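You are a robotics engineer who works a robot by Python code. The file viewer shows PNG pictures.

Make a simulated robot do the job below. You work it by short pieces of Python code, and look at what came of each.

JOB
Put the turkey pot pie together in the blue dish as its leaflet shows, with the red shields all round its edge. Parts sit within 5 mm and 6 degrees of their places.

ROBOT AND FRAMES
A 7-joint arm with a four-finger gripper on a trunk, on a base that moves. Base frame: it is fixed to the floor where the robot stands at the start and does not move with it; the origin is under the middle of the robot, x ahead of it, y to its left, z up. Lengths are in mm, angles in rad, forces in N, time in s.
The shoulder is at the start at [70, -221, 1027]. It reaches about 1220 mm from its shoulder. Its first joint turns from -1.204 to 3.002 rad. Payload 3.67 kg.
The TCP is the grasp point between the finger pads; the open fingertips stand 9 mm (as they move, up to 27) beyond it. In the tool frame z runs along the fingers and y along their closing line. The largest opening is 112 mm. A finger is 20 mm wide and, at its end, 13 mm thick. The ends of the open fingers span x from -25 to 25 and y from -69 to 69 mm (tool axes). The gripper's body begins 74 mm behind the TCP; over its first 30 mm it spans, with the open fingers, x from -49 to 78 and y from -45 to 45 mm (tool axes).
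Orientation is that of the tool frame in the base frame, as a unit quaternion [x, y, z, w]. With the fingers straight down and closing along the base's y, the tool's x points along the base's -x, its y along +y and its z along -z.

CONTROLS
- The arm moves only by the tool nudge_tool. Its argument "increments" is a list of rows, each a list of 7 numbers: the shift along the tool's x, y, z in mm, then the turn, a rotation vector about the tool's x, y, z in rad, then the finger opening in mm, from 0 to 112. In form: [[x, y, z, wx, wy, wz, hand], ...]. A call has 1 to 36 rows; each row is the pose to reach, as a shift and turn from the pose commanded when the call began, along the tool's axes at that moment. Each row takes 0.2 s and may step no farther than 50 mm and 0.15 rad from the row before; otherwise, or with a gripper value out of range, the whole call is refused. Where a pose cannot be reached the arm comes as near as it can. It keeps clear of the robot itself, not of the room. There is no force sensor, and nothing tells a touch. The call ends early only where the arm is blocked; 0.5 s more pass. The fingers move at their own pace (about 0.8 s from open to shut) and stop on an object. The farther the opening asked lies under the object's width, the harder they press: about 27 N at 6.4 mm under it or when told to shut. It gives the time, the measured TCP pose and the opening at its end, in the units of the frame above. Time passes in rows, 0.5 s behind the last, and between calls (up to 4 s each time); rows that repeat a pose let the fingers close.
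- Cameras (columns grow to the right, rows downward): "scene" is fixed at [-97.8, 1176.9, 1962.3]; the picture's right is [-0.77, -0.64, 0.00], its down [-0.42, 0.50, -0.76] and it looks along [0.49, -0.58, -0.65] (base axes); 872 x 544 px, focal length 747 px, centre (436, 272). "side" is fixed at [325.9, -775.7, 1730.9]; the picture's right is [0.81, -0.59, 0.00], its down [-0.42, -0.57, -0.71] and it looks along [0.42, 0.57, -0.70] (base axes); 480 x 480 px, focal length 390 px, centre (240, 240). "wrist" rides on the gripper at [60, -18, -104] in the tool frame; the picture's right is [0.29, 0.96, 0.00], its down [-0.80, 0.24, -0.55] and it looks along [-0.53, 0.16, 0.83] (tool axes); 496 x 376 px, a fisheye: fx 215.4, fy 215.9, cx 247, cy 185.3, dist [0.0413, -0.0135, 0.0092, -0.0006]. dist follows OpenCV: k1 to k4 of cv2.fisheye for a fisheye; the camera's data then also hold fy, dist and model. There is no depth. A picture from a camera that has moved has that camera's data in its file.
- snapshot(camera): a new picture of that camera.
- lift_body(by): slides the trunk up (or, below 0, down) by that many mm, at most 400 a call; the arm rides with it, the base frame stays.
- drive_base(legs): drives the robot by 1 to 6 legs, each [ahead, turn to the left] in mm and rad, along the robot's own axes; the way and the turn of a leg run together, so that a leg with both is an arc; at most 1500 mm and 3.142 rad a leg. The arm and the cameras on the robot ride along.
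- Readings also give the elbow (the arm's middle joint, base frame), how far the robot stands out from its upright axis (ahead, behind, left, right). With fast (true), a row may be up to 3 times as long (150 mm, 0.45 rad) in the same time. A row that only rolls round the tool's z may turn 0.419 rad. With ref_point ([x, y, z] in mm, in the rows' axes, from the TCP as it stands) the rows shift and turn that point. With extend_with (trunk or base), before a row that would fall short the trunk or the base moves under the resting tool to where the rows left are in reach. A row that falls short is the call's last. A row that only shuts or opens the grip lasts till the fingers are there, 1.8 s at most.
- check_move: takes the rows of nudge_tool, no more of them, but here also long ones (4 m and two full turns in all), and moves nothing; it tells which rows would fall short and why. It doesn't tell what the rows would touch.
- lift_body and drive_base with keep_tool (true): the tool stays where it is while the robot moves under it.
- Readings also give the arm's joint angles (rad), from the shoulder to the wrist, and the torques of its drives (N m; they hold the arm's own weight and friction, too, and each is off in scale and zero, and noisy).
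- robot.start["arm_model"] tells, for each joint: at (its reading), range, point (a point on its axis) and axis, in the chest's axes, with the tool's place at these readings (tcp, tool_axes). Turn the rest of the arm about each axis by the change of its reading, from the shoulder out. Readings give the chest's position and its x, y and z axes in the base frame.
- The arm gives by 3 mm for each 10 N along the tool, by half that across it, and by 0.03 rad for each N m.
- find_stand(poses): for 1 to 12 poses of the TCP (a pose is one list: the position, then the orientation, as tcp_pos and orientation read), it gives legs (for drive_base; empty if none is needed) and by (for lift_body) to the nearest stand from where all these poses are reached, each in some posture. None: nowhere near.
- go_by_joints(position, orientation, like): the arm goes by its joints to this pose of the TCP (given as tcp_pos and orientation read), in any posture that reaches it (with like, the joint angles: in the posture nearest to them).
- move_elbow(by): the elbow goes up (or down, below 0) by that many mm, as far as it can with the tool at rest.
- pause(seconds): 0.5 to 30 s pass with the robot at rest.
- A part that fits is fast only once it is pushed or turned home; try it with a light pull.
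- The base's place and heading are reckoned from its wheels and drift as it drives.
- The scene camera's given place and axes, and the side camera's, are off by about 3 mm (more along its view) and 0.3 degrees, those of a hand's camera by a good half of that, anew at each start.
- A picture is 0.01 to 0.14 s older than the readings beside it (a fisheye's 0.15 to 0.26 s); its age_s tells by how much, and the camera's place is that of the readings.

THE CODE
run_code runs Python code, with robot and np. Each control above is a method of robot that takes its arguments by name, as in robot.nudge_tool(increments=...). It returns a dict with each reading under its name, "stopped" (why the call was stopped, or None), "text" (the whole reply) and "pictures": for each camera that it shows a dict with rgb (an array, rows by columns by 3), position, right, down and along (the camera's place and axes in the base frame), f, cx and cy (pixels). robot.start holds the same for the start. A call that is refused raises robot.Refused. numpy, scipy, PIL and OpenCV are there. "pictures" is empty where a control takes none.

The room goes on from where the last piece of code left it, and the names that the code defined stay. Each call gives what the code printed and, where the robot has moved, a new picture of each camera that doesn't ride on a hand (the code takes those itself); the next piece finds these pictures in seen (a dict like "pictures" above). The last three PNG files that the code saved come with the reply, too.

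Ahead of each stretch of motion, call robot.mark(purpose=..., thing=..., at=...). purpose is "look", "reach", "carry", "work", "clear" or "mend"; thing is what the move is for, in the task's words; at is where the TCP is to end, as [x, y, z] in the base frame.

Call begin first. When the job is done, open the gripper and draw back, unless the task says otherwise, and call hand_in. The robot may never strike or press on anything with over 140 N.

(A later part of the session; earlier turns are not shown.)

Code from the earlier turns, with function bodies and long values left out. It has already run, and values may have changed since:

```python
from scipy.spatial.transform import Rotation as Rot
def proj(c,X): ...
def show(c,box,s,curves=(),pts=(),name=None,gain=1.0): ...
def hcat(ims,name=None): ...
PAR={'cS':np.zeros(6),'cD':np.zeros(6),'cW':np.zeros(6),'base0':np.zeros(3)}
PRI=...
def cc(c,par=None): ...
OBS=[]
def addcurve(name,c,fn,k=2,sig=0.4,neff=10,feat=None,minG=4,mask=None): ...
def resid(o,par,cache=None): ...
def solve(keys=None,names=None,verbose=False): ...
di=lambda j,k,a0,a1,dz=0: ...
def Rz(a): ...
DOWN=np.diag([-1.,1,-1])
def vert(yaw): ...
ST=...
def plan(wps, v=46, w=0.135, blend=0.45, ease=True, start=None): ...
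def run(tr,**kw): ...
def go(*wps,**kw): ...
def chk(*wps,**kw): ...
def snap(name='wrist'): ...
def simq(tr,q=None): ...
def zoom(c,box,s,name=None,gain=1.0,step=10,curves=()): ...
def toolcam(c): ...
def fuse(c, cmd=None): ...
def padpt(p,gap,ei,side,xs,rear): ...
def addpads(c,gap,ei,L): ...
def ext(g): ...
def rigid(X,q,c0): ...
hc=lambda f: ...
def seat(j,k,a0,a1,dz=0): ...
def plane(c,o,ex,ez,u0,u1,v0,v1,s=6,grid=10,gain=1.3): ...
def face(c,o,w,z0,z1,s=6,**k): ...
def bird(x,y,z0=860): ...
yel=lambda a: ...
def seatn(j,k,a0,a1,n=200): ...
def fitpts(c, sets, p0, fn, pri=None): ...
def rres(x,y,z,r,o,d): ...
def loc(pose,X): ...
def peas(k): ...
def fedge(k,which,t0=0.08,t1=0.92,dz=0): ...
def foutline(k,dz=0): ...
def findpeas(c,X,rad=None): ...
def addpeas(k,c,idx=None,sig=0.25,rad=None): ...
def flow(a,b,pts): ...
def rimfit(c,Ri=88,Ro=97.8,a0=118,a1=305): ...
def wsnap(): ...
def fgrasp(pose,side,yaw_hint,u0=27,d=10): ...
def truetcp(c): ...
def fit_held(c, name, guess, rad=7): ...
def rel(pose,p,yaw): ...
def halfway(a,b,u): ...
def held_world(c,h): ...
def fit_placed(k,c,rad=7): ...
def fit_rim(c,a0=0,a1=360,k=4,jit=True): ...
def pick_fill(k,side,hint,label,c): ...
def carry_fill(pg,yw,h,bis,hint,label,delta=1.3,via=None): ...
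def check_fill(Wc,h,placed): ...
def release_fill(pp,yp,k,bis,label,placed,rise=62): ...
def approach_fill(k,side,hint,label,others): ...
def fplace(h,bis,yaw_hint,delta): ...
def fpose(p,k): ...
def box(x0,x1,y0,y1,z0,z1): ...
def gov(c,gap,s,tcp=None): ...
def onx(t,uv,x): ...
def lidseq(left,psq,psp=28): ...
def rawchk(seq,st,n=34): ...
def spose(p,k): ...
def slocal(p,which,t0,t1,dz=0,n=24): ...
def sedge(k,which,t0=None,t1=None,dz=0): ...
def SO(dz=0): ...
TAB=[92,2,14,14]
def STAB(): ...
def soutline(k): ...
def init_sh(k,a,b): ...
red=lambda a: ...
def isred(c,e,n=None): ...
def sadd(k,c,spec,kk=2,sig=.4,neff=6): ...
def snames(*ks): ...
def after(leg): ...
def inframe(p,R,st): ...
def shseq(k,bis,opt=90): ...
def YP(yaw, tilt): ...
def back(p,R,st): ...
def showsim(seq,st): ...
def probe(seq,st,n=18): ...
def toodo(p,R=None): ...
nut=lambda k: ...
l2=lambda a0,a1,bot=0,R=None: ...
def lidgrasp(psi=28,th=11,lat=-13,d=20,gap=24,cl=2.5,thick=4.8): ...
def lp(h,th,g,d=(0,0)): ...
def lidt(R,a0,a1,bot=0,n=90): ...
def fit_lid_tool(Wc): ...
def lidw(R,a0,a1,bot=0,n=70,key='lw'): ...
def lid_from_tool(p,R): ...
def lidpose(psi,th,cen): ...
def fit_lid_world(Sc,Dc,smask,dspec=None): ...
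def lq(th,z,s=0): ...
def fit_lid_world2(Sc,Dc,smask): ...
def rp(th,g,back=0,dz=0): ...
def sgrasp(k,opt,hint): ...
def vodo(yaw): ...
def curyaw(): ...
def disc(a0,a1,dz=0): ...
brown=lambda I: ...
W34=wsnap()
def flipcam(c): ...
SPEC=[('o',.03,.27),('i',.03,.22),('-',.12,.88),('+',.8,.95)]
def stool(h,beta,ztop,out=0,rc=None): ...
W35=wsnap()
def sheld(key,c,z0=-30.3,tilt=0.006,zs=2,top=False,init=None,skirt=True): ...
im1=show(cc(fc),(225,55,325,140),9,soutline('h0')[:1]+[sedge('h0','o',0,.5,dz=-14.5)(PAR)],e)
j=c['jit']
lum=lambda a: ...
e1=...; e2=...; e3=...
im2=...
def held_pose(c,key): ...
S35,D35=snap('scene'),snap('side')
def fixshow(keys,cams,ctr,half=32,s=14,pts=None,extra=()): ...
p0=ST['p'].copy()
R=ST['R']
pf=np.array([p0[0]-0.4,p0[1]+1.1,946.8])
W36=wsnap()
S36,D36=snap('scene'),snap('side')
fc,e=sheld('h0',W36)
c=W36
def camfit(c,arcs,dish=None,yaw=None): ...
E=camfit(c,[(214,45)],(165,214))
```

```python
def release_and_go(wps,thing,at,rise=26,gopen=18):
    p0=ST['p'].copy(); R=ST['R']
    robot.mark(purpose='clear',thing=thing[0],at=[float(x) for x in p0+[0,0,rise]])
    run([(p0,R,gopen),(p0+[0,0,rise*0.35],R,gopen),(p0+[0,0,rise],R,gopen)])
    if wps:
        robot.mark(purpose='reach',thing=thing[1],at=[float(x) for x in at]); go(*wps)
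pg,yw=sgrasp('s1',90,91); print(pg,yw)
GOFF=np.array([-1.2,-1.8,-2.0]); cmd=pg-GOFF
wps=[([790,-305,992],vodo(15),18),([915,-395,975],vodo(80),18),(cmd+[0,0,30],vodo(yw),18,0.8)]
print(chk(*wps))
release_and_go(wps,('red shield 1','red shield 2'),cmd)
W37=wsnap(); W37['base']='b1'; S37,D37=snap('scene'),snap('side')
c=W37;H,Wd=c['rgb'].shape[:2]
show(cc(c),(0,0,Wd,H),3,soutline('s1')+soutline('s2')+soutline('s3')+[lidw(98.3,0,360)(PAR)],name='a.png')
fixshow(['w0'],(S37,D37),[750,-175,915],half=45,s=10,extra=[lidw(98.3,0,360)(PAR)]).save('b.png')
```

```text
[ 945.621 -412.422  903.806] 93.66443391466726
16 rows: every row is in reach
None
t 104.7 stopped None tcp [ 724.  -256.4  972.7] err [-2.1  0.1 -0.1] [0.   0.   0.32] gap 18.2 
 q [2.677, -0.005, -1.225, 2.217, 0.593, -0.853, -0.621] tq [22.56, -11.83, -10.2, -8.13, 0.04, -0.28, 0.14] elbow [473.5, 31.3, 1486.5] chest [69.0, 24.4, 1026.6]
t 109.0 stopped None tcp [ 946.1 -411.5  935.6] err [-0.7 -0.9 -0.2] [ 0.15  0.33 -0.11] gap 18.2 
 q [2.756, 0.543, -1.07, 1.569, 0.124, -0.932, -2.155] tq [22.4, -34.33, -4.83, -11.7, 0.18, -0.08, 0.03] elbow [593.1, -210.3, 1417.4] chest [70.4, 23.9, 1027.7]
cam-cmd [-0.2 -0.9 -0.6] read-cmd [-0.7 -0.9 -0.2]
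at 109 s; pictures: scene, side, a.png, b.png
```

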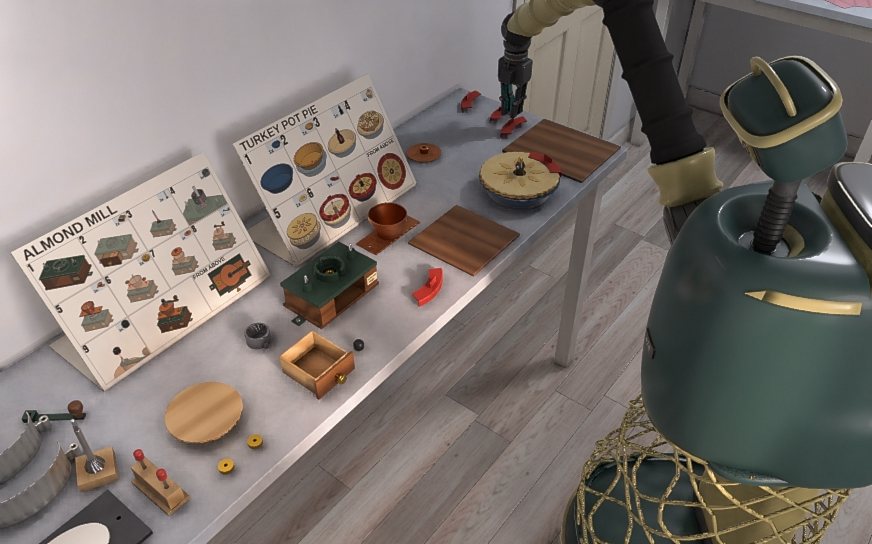

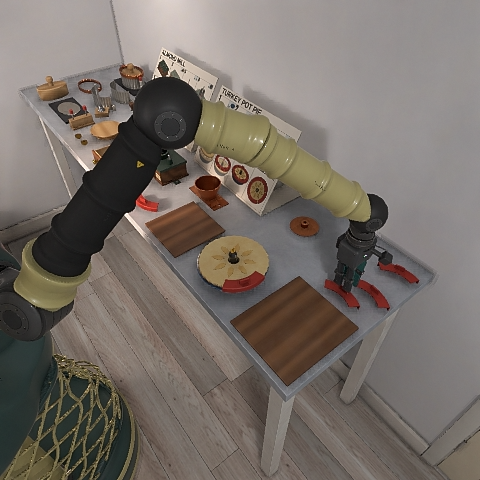

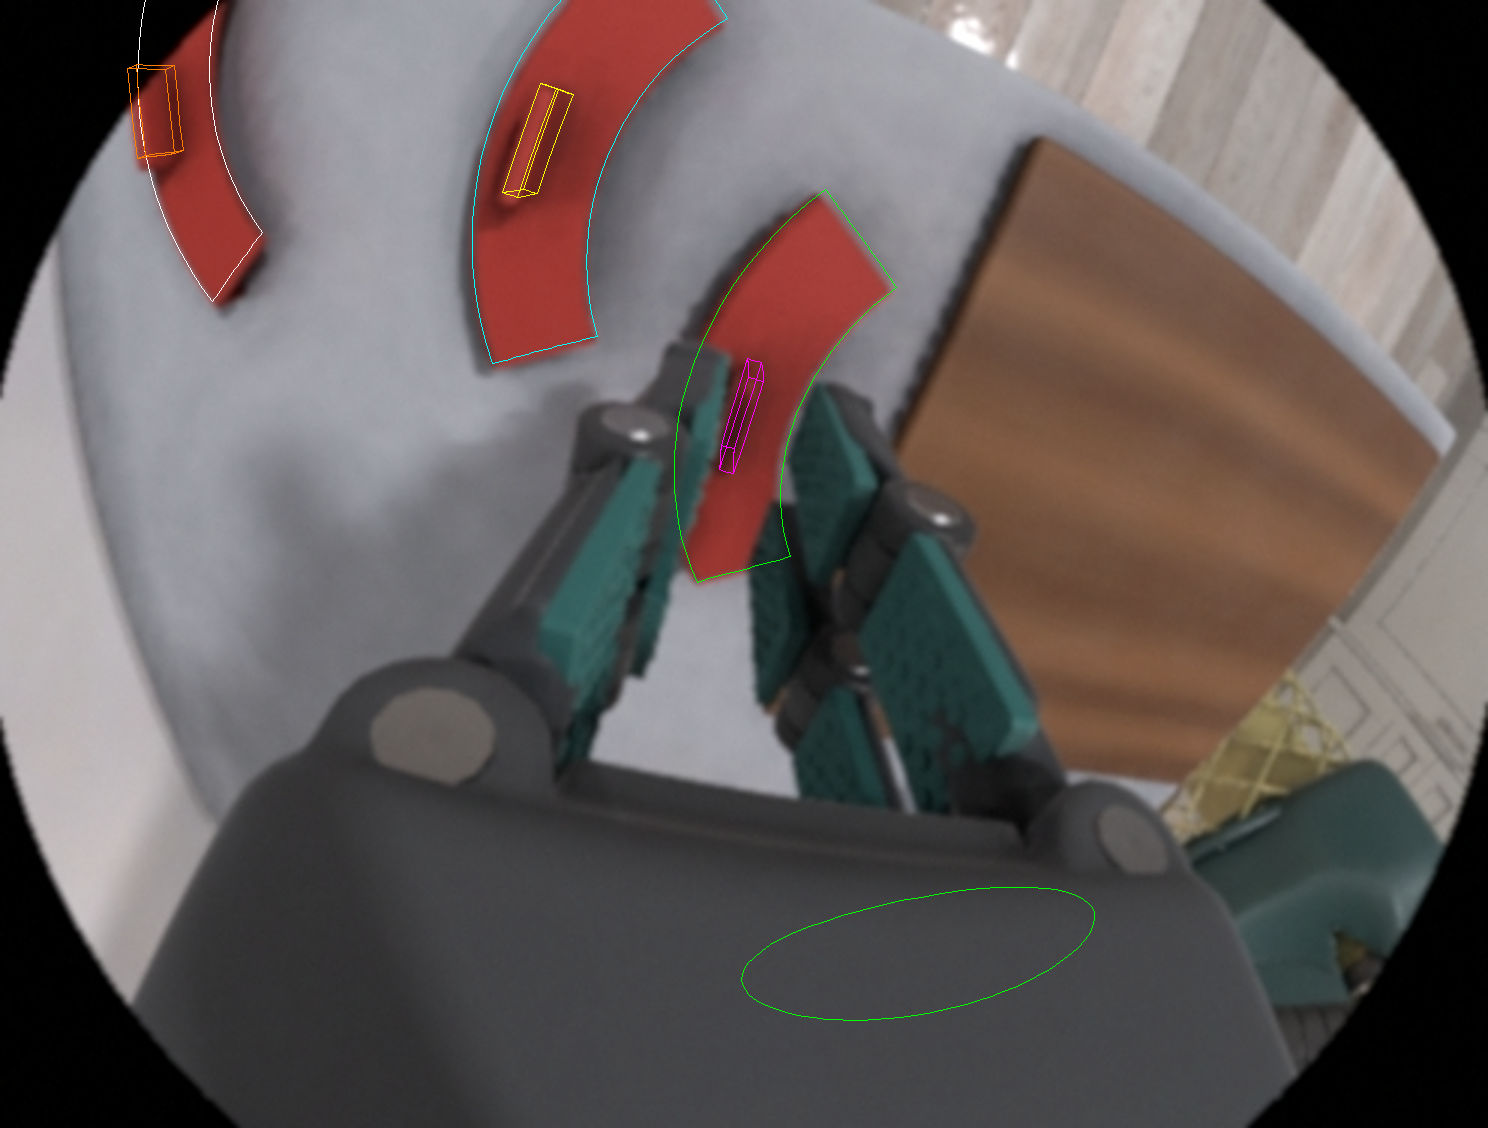

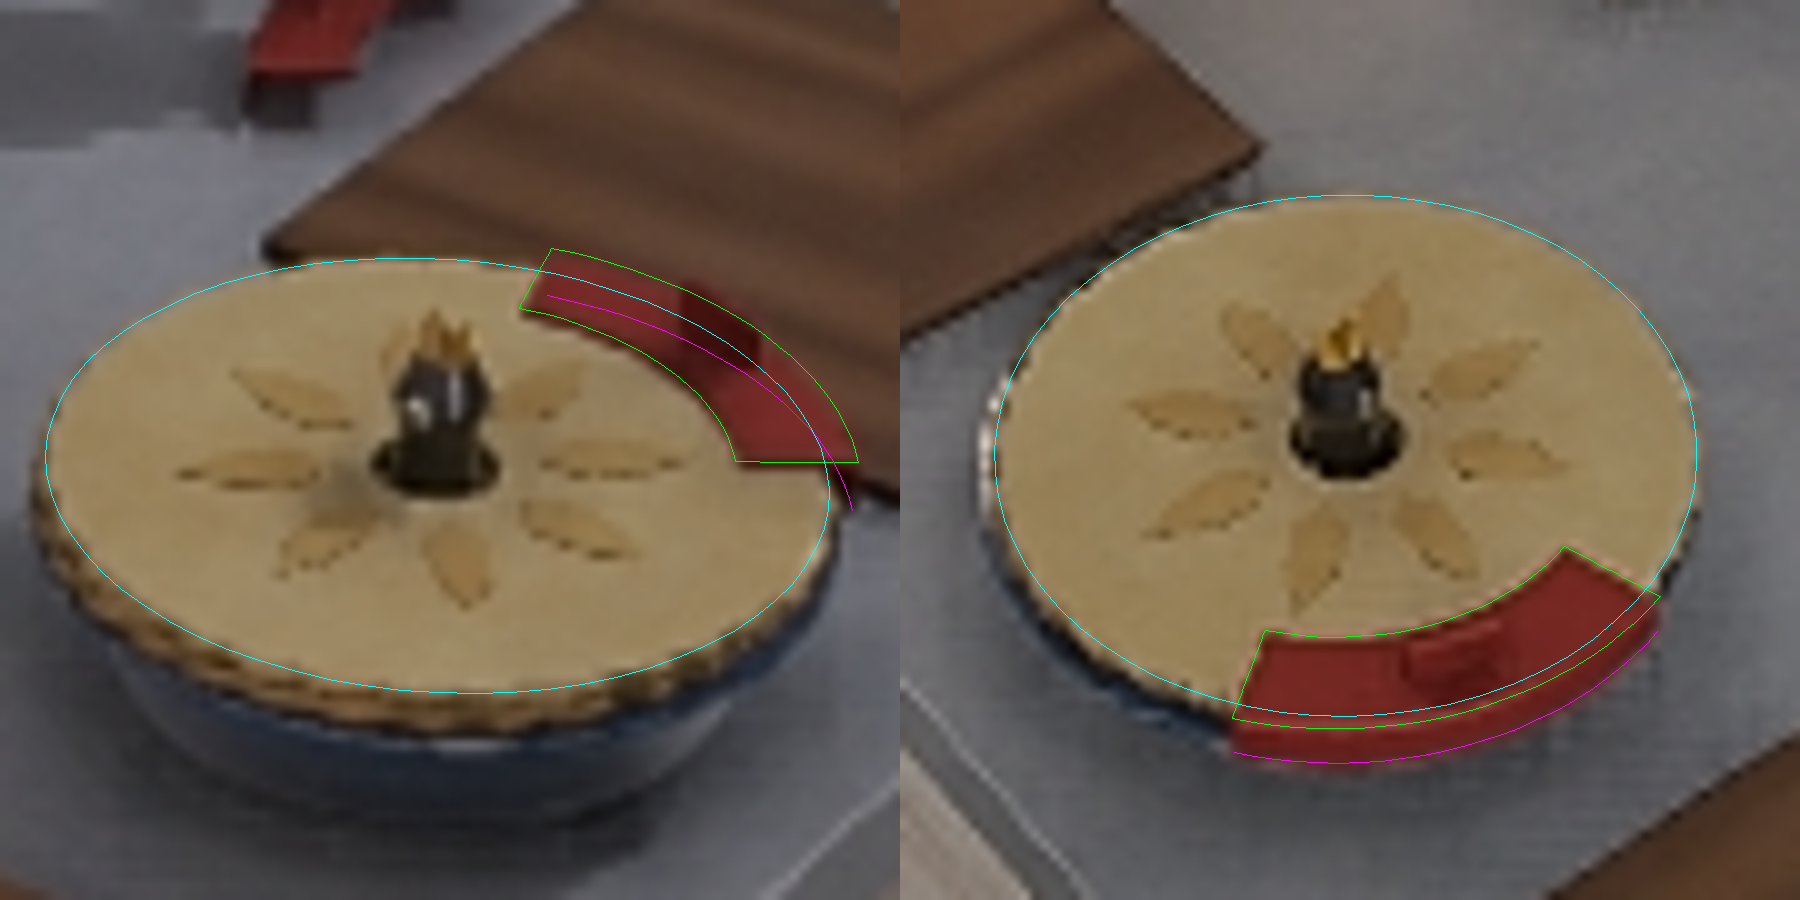

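```python
def hoverfit(c,specs,free=()):
    j=c['jit']; PRI[j]=(np.zeros(6),np.array([2.5,2.5,2.0,.005,.005,.005]))
    for it in range(3):
        E=[sadd(k,c,sp,5 if it==0 else 2.5) for k,sp in specs]
        keep=list(OBS); OBS[:]=[o for o in OBS if o[1] is c or (o[0][:2] in free and o[1]['kind']!='W')]
        try: sd=solve([j]+list(free),None)
        finally: OBS[:]=keep
    p,R=truetcp(c); print('true',p.round(2),'true-cmd',(p-ST['p']).round(2),sd[j].round(3),Rot.from_matrix(R@ST['R'].T).as_rotvec().round(4))
    print([(o[0],float(np.mean(resid(o,PAR)).round(2)),float(np.std(resid(o,PAR)).round(2))) for o in OBS if o[1] is c]); print([PAR[k].round(2) for k in free])
    return np.vstack(E),p-ST['p']
c=W37
E,off=hoverfit(c,[('s1',[('i',.03,.25),('-',.15,.85),('+',.55,.9)]),('s2',[('o',.25,.95),('i',.05,.95),('+',.15,.85)]),('s3',[('o',.7,.95)])],free=('s1','s2','s3'))
show(cc(c),(30,0,330,210),6,soutline('s1')+soutline('s2')+soutline('s3'),E,name='a.png')
```

```text
true [ 945.55 -411.95  936.69] true-cmd [-1.27 -1.33  0.88] [0.782 0.799 0.6   0.004 0.004 0.004] [-0.002  0.    -0.004]
[('s1i0.03', 0.0, 0.04), ('s1-0.15', 0.03, 0.06), ('s1+0.55', -0.09, 0.06), ('s2o0.25', -0.21, 0.22), ('s2i0.05', 0.21, 0.08), ('s2+0.15', -0.02, 0.09), ('s3o0.7', -0.02, 0.08)]
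[array([ 855.3 , -418.2 ,    3.84]), array([ 923.27, -456.93,   -3.16]), array([1047.45, -481.91,   18.29])]
at 109 s; pictures: a.png
```

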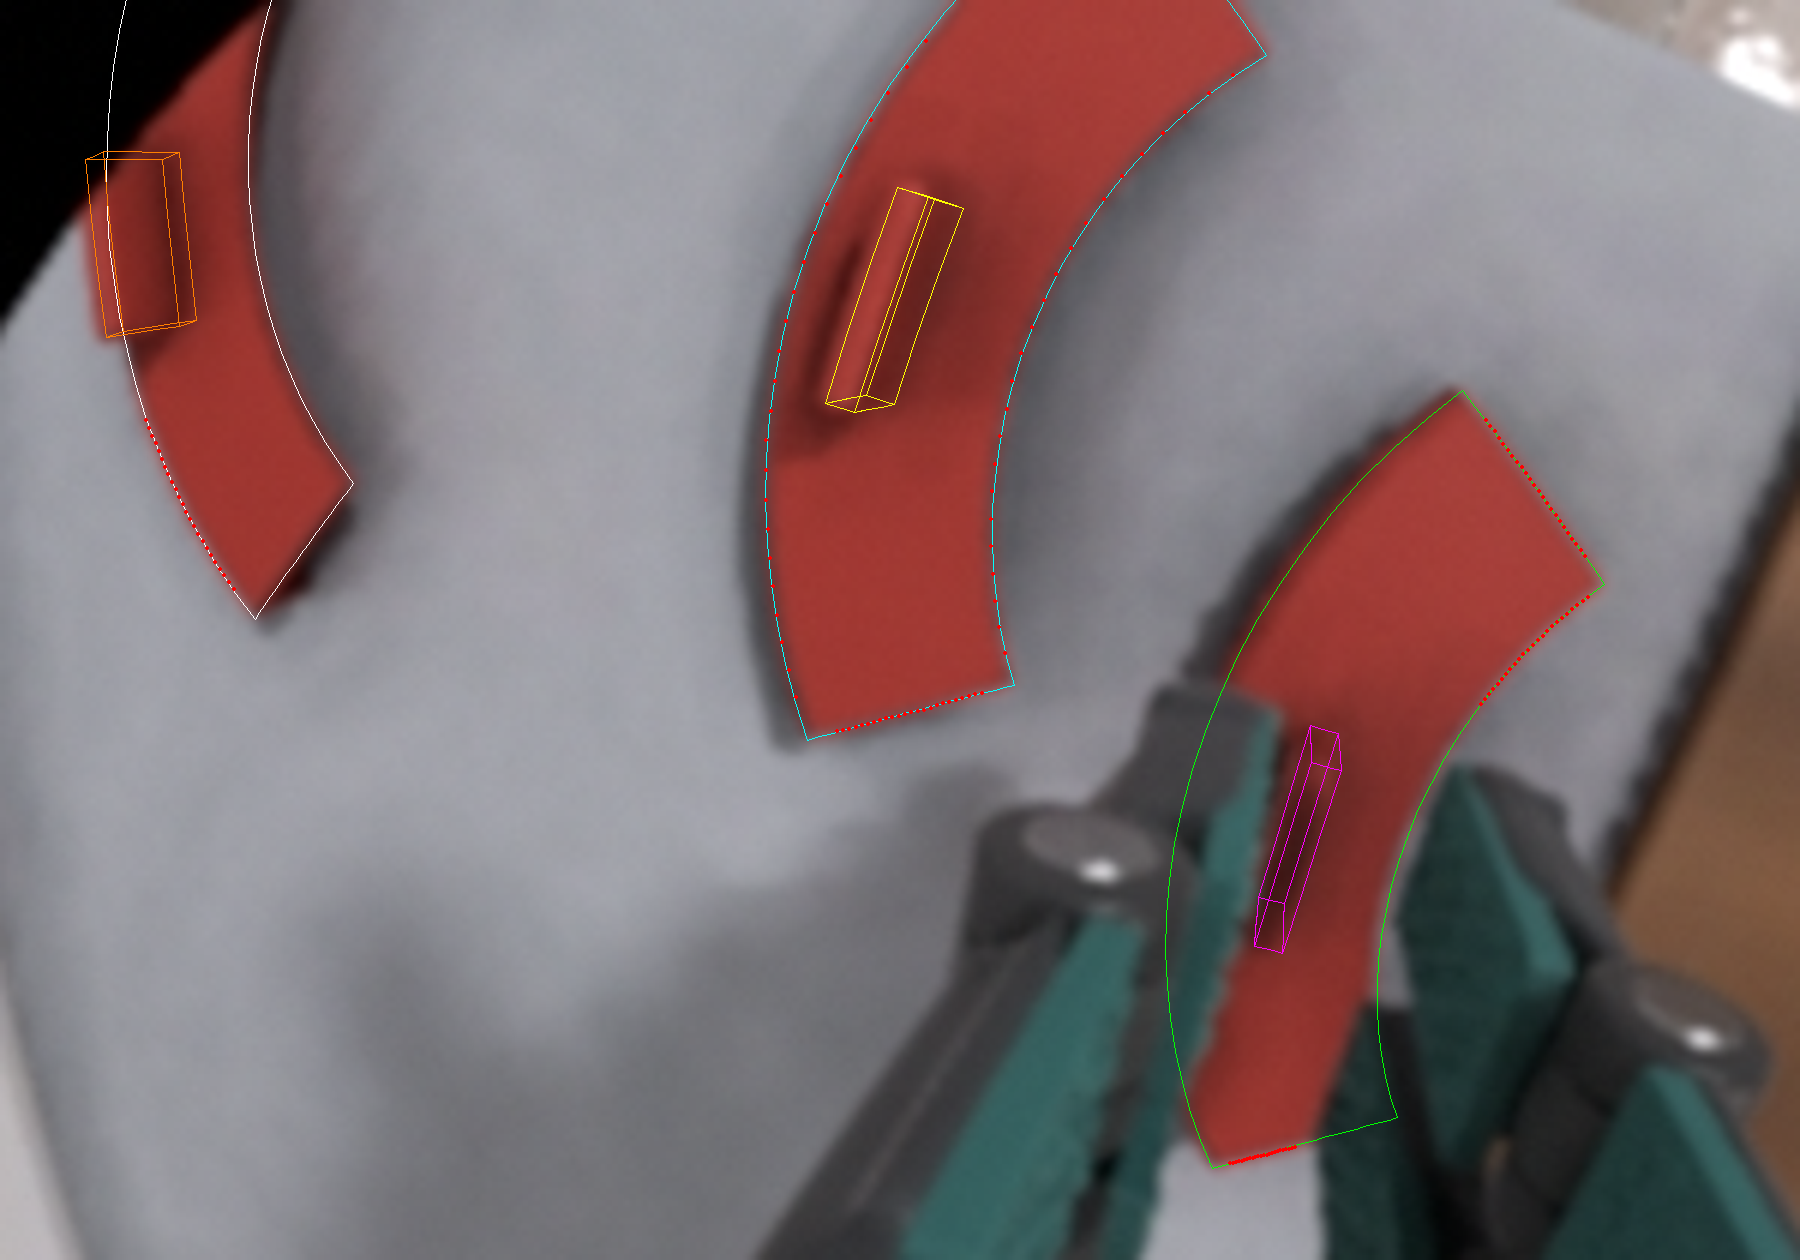

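```python
def pick(k,off,name,hint):
    pg,yw=sgrasp(k,90,hint); cmd=pg-off; R=vodo(yw)
    robot.mark(purpose='reach',thing=name,at=[float(x) for x in cmd])
    tr=plan([(cmd+[0,0,12],R,18,0.5),(cmd,R,18,0.35)]); tr+=[(cmd,R,0)]
    r=run(tr); g=r['finger_gap']
    if not 3.5<g<8: raise RuntimeError('gap %s'%g)
    return cmd
H0=np.array([-0.2,91.3,-29.8,-90.1,0,0])
cmd=pick('s1',np.array([-1.3,-1.3,0.]),'red shield 2',92)
W38=wsnap(); W38['base']='b1'
p,yw=stool(H0,-34.5,917,out=1.5); p[2]=966; p[:2]-=[-0.8,-0.6]; print(p,yw)
wps=[(cmd+[-3,4,45],ST['R'],0,0.7),([868,-280,980],vodo(66),0),(p,vodo(yw),0,0.9)]
robot.mark(purpose='carry',thing='red shield 2',at=[float(p[0]),float(p[1]),946.0])
go(*wps)
W39=wsnap(); W39['base']='b1'; S39,D39=snap('scene'),snap('side')
fc,e=sheld('h1',W39)
c=W39;H,Wd=c['rgb'].shape[:2]
PAR['w1']=held_pose(c,'h1'); print(PAR['w1'].round(3))
show(cc(c),(150,0,480,290),5,[lidw(98.3,0,360)(PAR),di(2,3,0,360)(PAR),lidw(16.3,0,360)(PAR)]+soutline('w0')+soutline('w1')[:1],e,name='a.png')
```

```text
t 110.7 stopped None tcp [ 945.8 -410.   906.3] err [-1.5  0.8  2.5] [-0.17  0.16  0.12] gap 5.4 
 q [2.731, 0.567, -1.054, 1.585, 0.131, -0.881, -2.166] tq [21.5, -31.57, -3.93, -10.47, 0.07, 0.1, -0.07] elbow [605.4, -214.9, 1405.7] chest [69.7, 24.7, 1026.8]
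cam-cmd [-1.   1.   1.4] read-cmd [-1.5  0.8  2.5]
[ 828.382 -220.966  966.   ] 55.599999999999994
t 113.4 stopped None tcp [ 826.5 -220.2  966.8] err [-1.9  0.8  0.8] [-0.21  0.15 -0.  ] gap 5.4 
 q [2.683, 0.103, -1.044, 2.016, 0.457, -0.853, -1.597] tq [26.98, -15.45, -8.84, -8.39, -0.02, -0.22, -0.04] elbow [507.4, -8.0, 1476.8] chest [70.4, 25.4, 1026.5]
cam-cmd [-2.   0.5  3.1] read-cmd [-1.9  0.8  0.8]
h1 [ -1.941  92.039 -31.604 -89.612   0.002  -0.005] sd [0.538 0.313 0.715 0.352 0.006 0.005] tab [ -1.33   1.14 -31.77]
[('h1i0.03', 0.11, 0.16), ('h1-0.12', 0.02, 0.21), ('h1+0.8', -0.08, 0.13), ('h1k', -0.1, 0.08)]
[ 748.744 -169.138  936.389  -33.981    0.002    0.001]
at 113 s; pictures: scene, side, a.png
```

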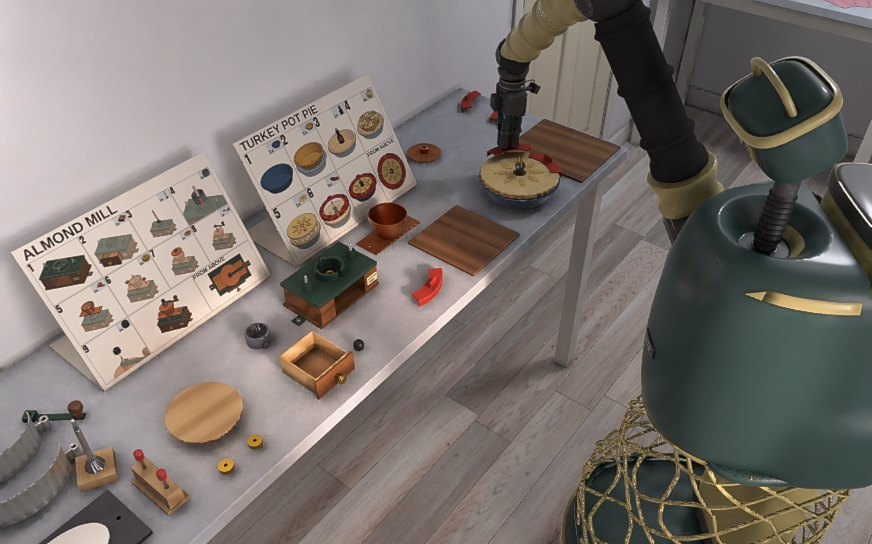

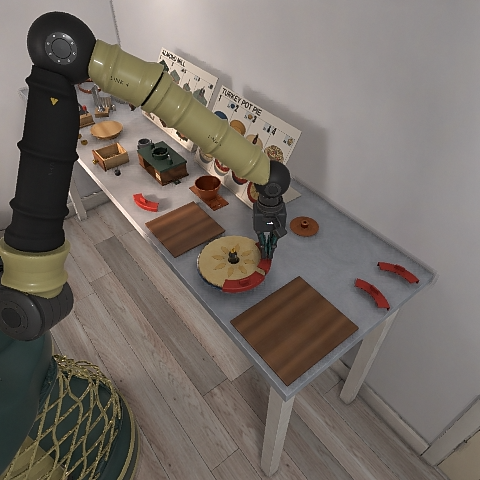

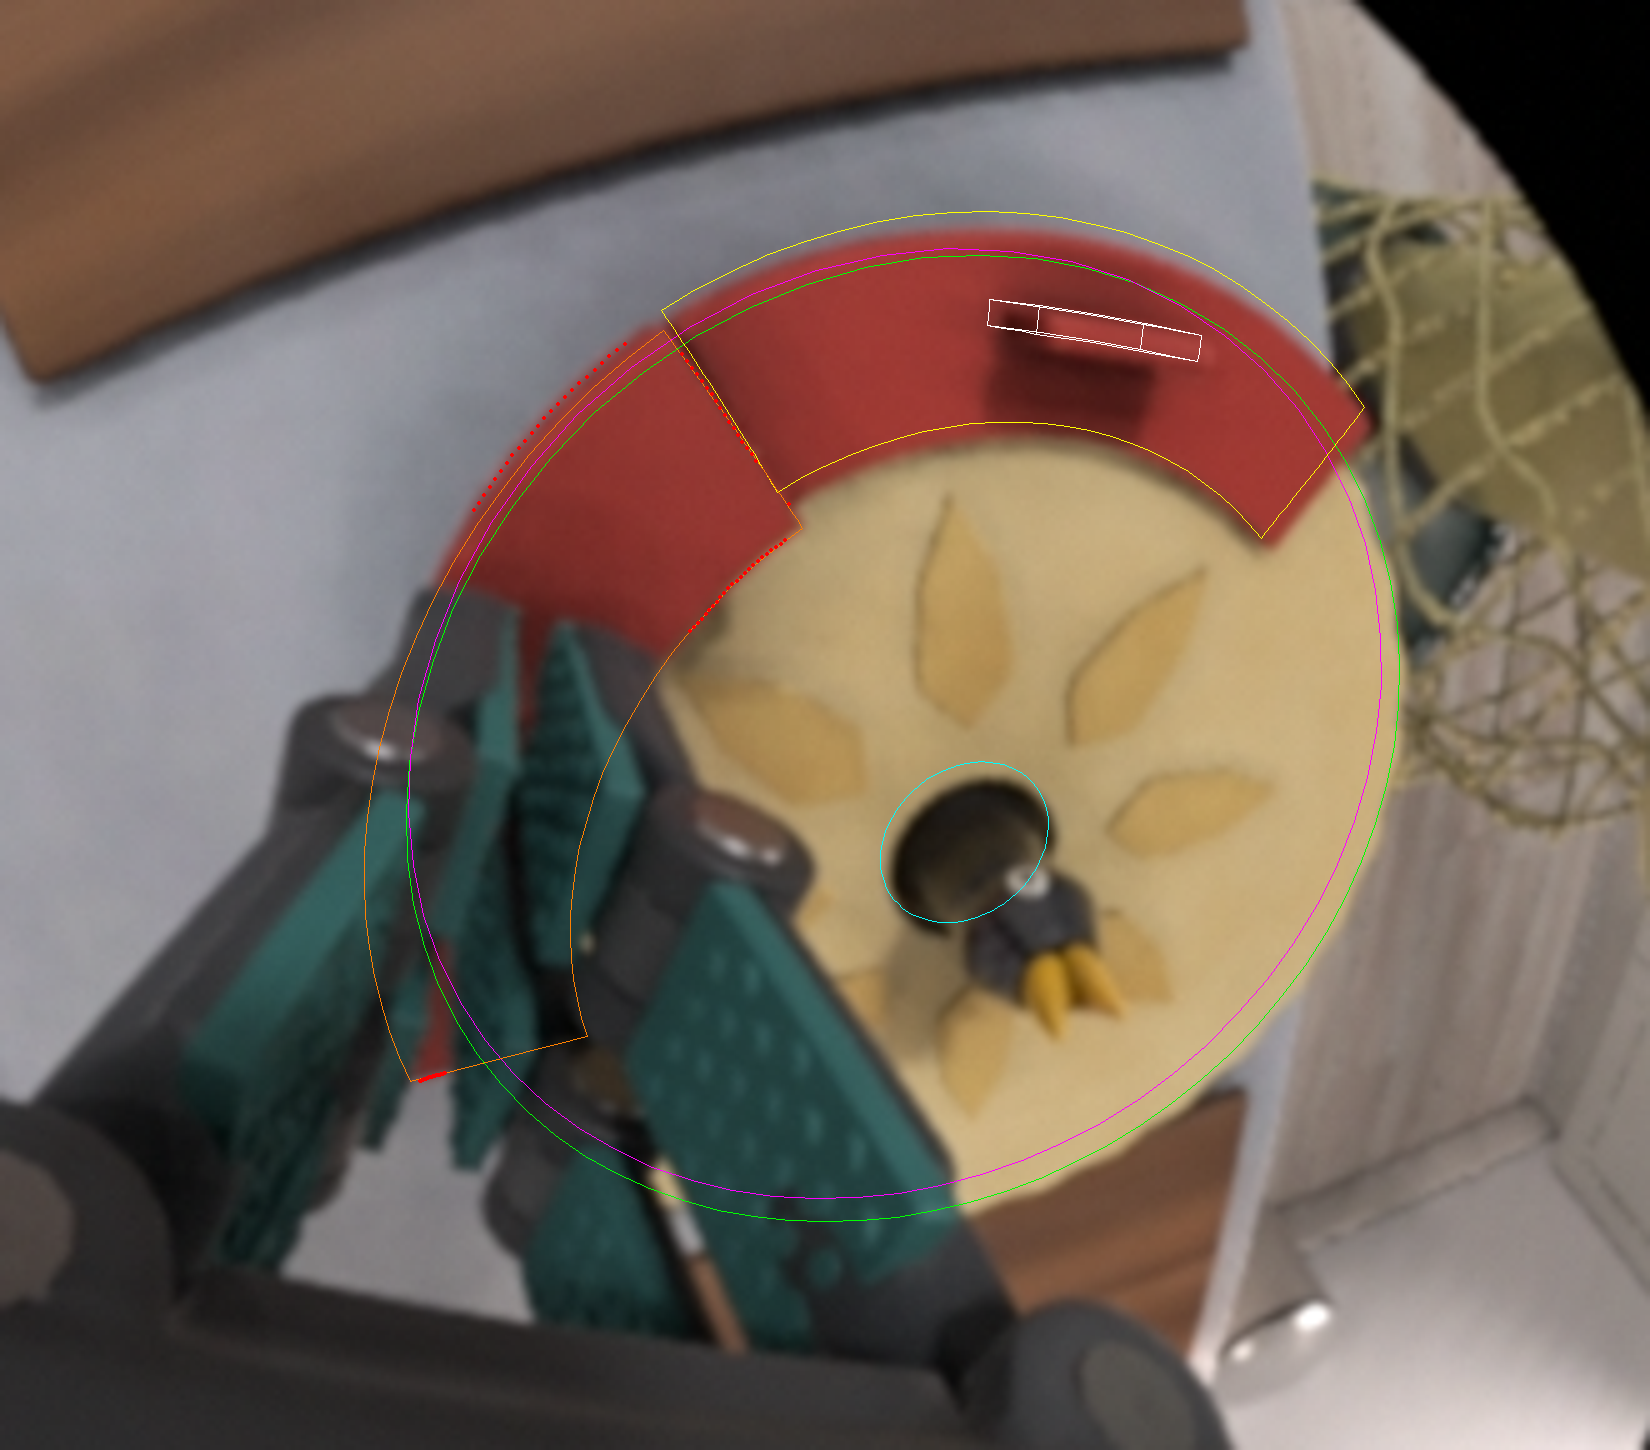

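```python
ZP=916.7
def placed(key,pose,sd=1.5):
    PAR[key]=np.array([pose[0],pose[1],ZP,pose[3],0,0.]); PRI[key]=(PAR[key].copy(),np.array([sd,sd,.3,.5,.002,.002]))
placed('w0',[750.8,-169.3,0,-106.4])
def ringfit(c,arcs,specs,dish=None,fixed=(),free=None,hole=None):
    j=c['jit']; PRI[j]=(np.zeros(6),np.array([2.5,2.5,2.0,.004,.004,.004]))
    free=[k for k,_ in specs] if free is None else free
    for it in range(4):
        kk=6 if it==0 else 3 if it==1 else 2; E=[]
        for i,(a0,a1) in enumerate(arcs):
            E.append(addcurve('lwB%d'%i,c,lidw(98.3,a0,a1,n=max(12,int(abs(a1-a0)*.7))),kk,feat=lambda a:(a[...,0]+a[...,1])/2-a[...,2],neff=abs(a1-a0)/14,sig=.7))
        if dish: E.append(addcurve('diB',c,di(2,3,*dish),kk,feat=lum,neff=5,sig=.5))
        E+=[sadd2(k,c,sp,kk) for k,sp in specs]
        keep=list(OBS); OBS[:]=[o for o in OBS if o[1] is c or (o[0][:2] in free)]
        try: sd=solve([j]+list(free),None)
        finally: OBS[:]=keep
    p,R=truetcp(c); print('true',p.round(2),'true-cmd',(p-ST['p']).round(2),sd[j].round(3),Rot.from_matrix(R@ST['R'].T).as_rotvec().round(4))
    print([(o[0],float(np.mean(resid(o,PAR)).round(2)),float(np.std(resid(o,PAR)).round(2))) for o in OBS if o[1] is c]); print([(k,PAR[k][:4].round(2)) for k in free])
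    return np.vstack(E)
rg=lambda a:a[...,0]-a[...,1]
def sadd2(k,c,spec,kk=2,sig=.4,neff=6):
    out=[]
    for sp in spec:
        w,t0,t1=(sp,None,None) if isinstance(sp,str) else sp
        fn=sedge(k,'o',t0,t1,dz=-14.5) if w=='k' else sedge(k,w,t0,t1)
        out.append(addcurve(k+w+str(t0),c,fn,kk,sig=sig,neff=neff if w in 'oik' else neff/2,feat=rg,minG=6,mask=lambda e:(e[:,1]>3)&(e[:,0]>3)))
    return np.vstack(out)
c=W39
E=ringfit(c,[(212,112)],[('w0',[('o',.05,.6),('i',.05,.9),('-',.15,.65)])])
PAR['w1']=held_pose(c,'h1'); print('w1',PAR['w1'].round(3))
show(cc(c),(150,0,480,290),5,[lidw(98.3,0,360)(PAR),di(2,3,0,360)(PAR),lidw(16.3,0,360)(PAR)]+soutline('w0')+soutline('w1')[:1],E,name='a.png')
fixshow(['w0','w1'],(S39,D39),[770,-210,925],half=42,s=11).save('b.png')
```

```text
true [ 827.31 -222.07  968.14] true-cmd [-1.08 -1.11  2.14] [1.283 1.059 1.025 0.003 0.004 0.004] [-0.005  0.003  0.   ]
[('lwB0', -0.02, 0.37), ('w0o0.05', -0.1, 0.17), ('w0i0.05', 0.1, 0.18), ('w0-0.15', 0.05, 0.07)]
[('w0', array([ 750.22, -168.51,  916.68, -106.7 ]))]
w1 [ 750.102 -171.961  936.49   -33.917    0.       0.001]
at 113 s; pictures: a.png, b.png
```

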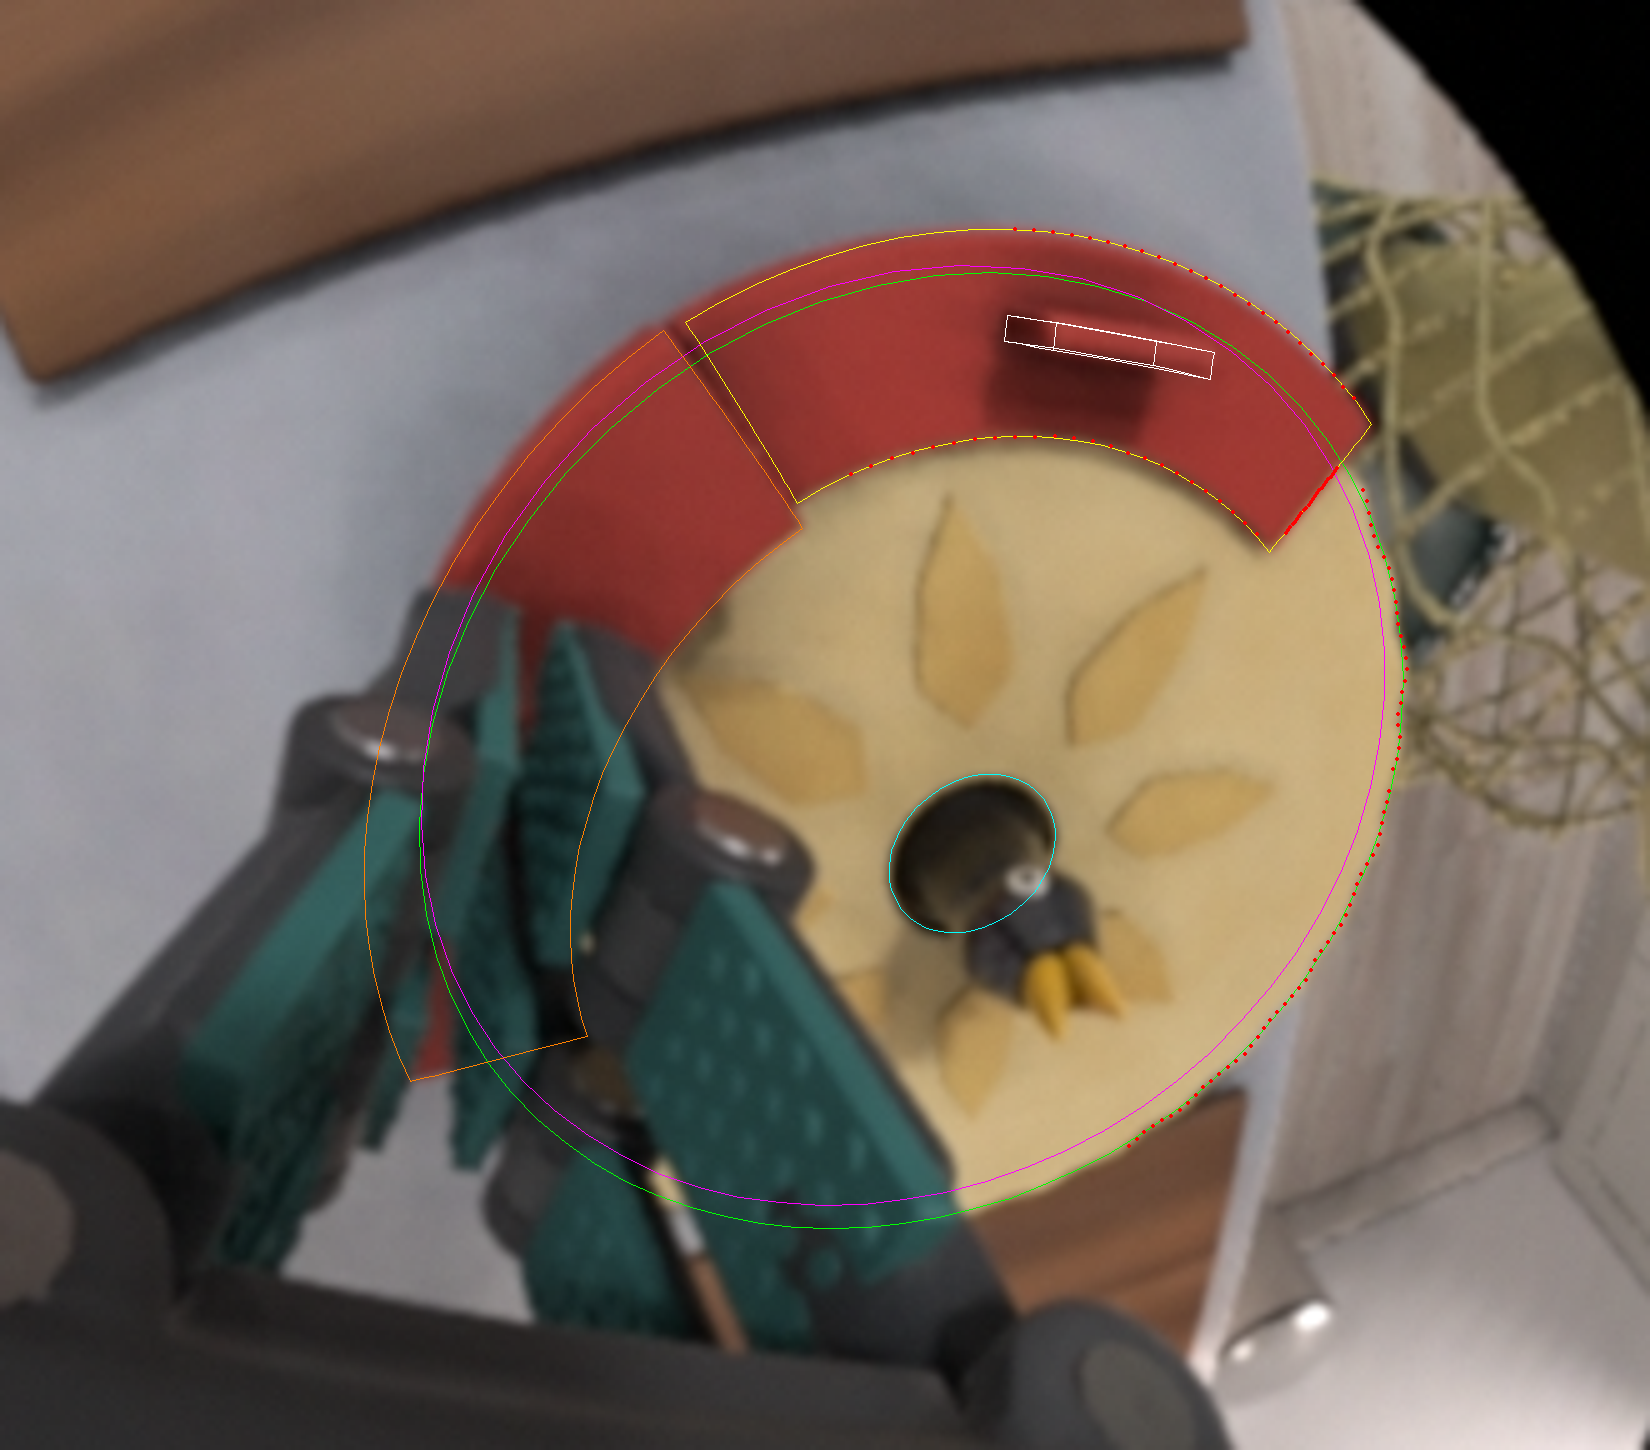

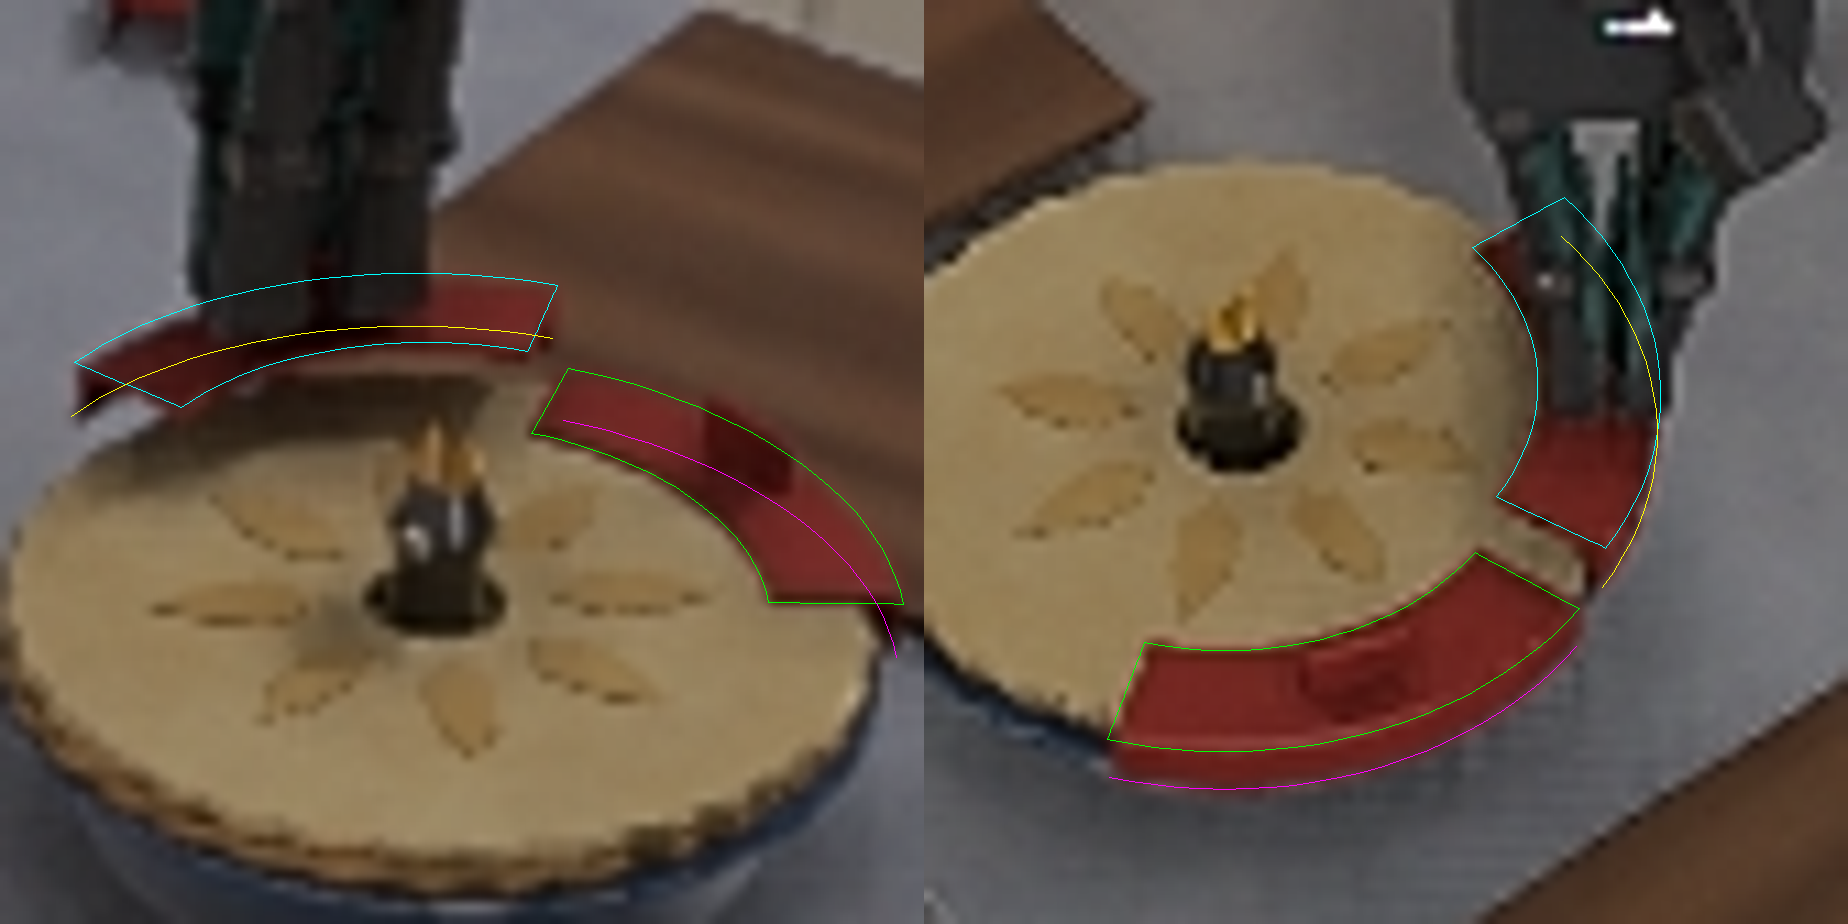

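```python
def settle(kw,rc,beta,zf,name,out=0.6):
    w=PAR[kw]; cur=loc(w,[TAB[0],0,0])[0][:2]; u=np.array([np.cos(np.radians(beta)),np.sin(np.radians(beta))])
    tgt=np.array(rc)+TAB[0]*u; d=tgt-cur; da=(beta-w[3]+180)%360-180; print('shift',d.round(2),'turn',round(da,2))
    p0=ST['p'].copy(); R=Rz(da)@ST['R']; pf=np.r_[p0[:2]+d,zf]
    robot.mark(purpose='carry',thing=name,at=[float(x) for x in pf])
    run([(np.r_[pf[:2]+out*u,zf+0.65*(p0[2]-zf)],R,0),(np.r_[pf[:2]+out*u*.5,zf+0.2*(p0[2]-zf)],R,0),(pf,R,0)])
settle('w1',(750.7,-169.1),-34.65,947.3,'red shield 2')
W40=wsnap(); W40['base']='b1'; S40,D40=snap('scene'),snap('side')
c=W40; fc,e=sheld('h1',c)
E=ringfit(c,[(212,112)],[('w0',[('o',.05,.6),('i',.05,.9),('-',.15,.65)])])
PAR['w1']=held_pose(c,'h1'); print('w1',PAR['w1'].round(3))
show(cc(c),(150,0,480,290),5,[lidw(98.3,0,360)(PAR)]+soutline('w0')[:1],E,name='a.png')
fixshow(['w0','w1'],(S40,D40),[770,-210,925],half=42,s=11).save('b.png')
```

```text
shift [-0.06  1.9 ] turn -0.73
t 114.4 stopped None tcp [ 826.4 -219.3  947. ] err [-1.9 -0.2 -0.3] [-0.21  0.15 -0.29] gap 5.4 
 q [2.67, 0.12, -1.026, 2.026, 0.469, -0.817, -1.587] tq [25.52, -13.37, -8.06, -6.95, 0.01, -0.5, 0.0] elbow [515.4, -11.3, 1475.2] chest [70.2, 25.4, 1026.5]
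cam-cmd [-1.3  2.   1.3] read-cmd [-1.9 -0.2 -0.3]
h1 [ -2.207  92.05  -31.287 -89.735   0.002  -0.007] sd [0.515 0.305 0.715 0.347 0.006 0.005] tab [ -1.79   1.15 -31.48]
[('h1i0.03', 0.17, 0.11), ('h1-0.12', 0.07, 0.07), ('h1+0.8', -0.14, 0.17), ('h1k', -0.14, 0.11)]
true [ 827.68 -220.39  949.36] true-cmd [-0.64 -1.33  2.06] [0.868 0.737 0.717 0.003 0.003 0.003] [-0.004  0.003 -0.004]
[('lwB0', 0.0, 0.38), ('w0o0.05', -0.13, 0.19), ('w0i0.05', 0.1, 0.15), ('w0-0.15', 0.06, 0.04)]
[('w0', array([ 750.19, -168.5 ,  916.61, -106.78]))]
w1 [ 751.161 -169.196  918.059  -34.989    0.003    0.   ]
at 114 s; pictures: scene, side, a.png, b.png
```

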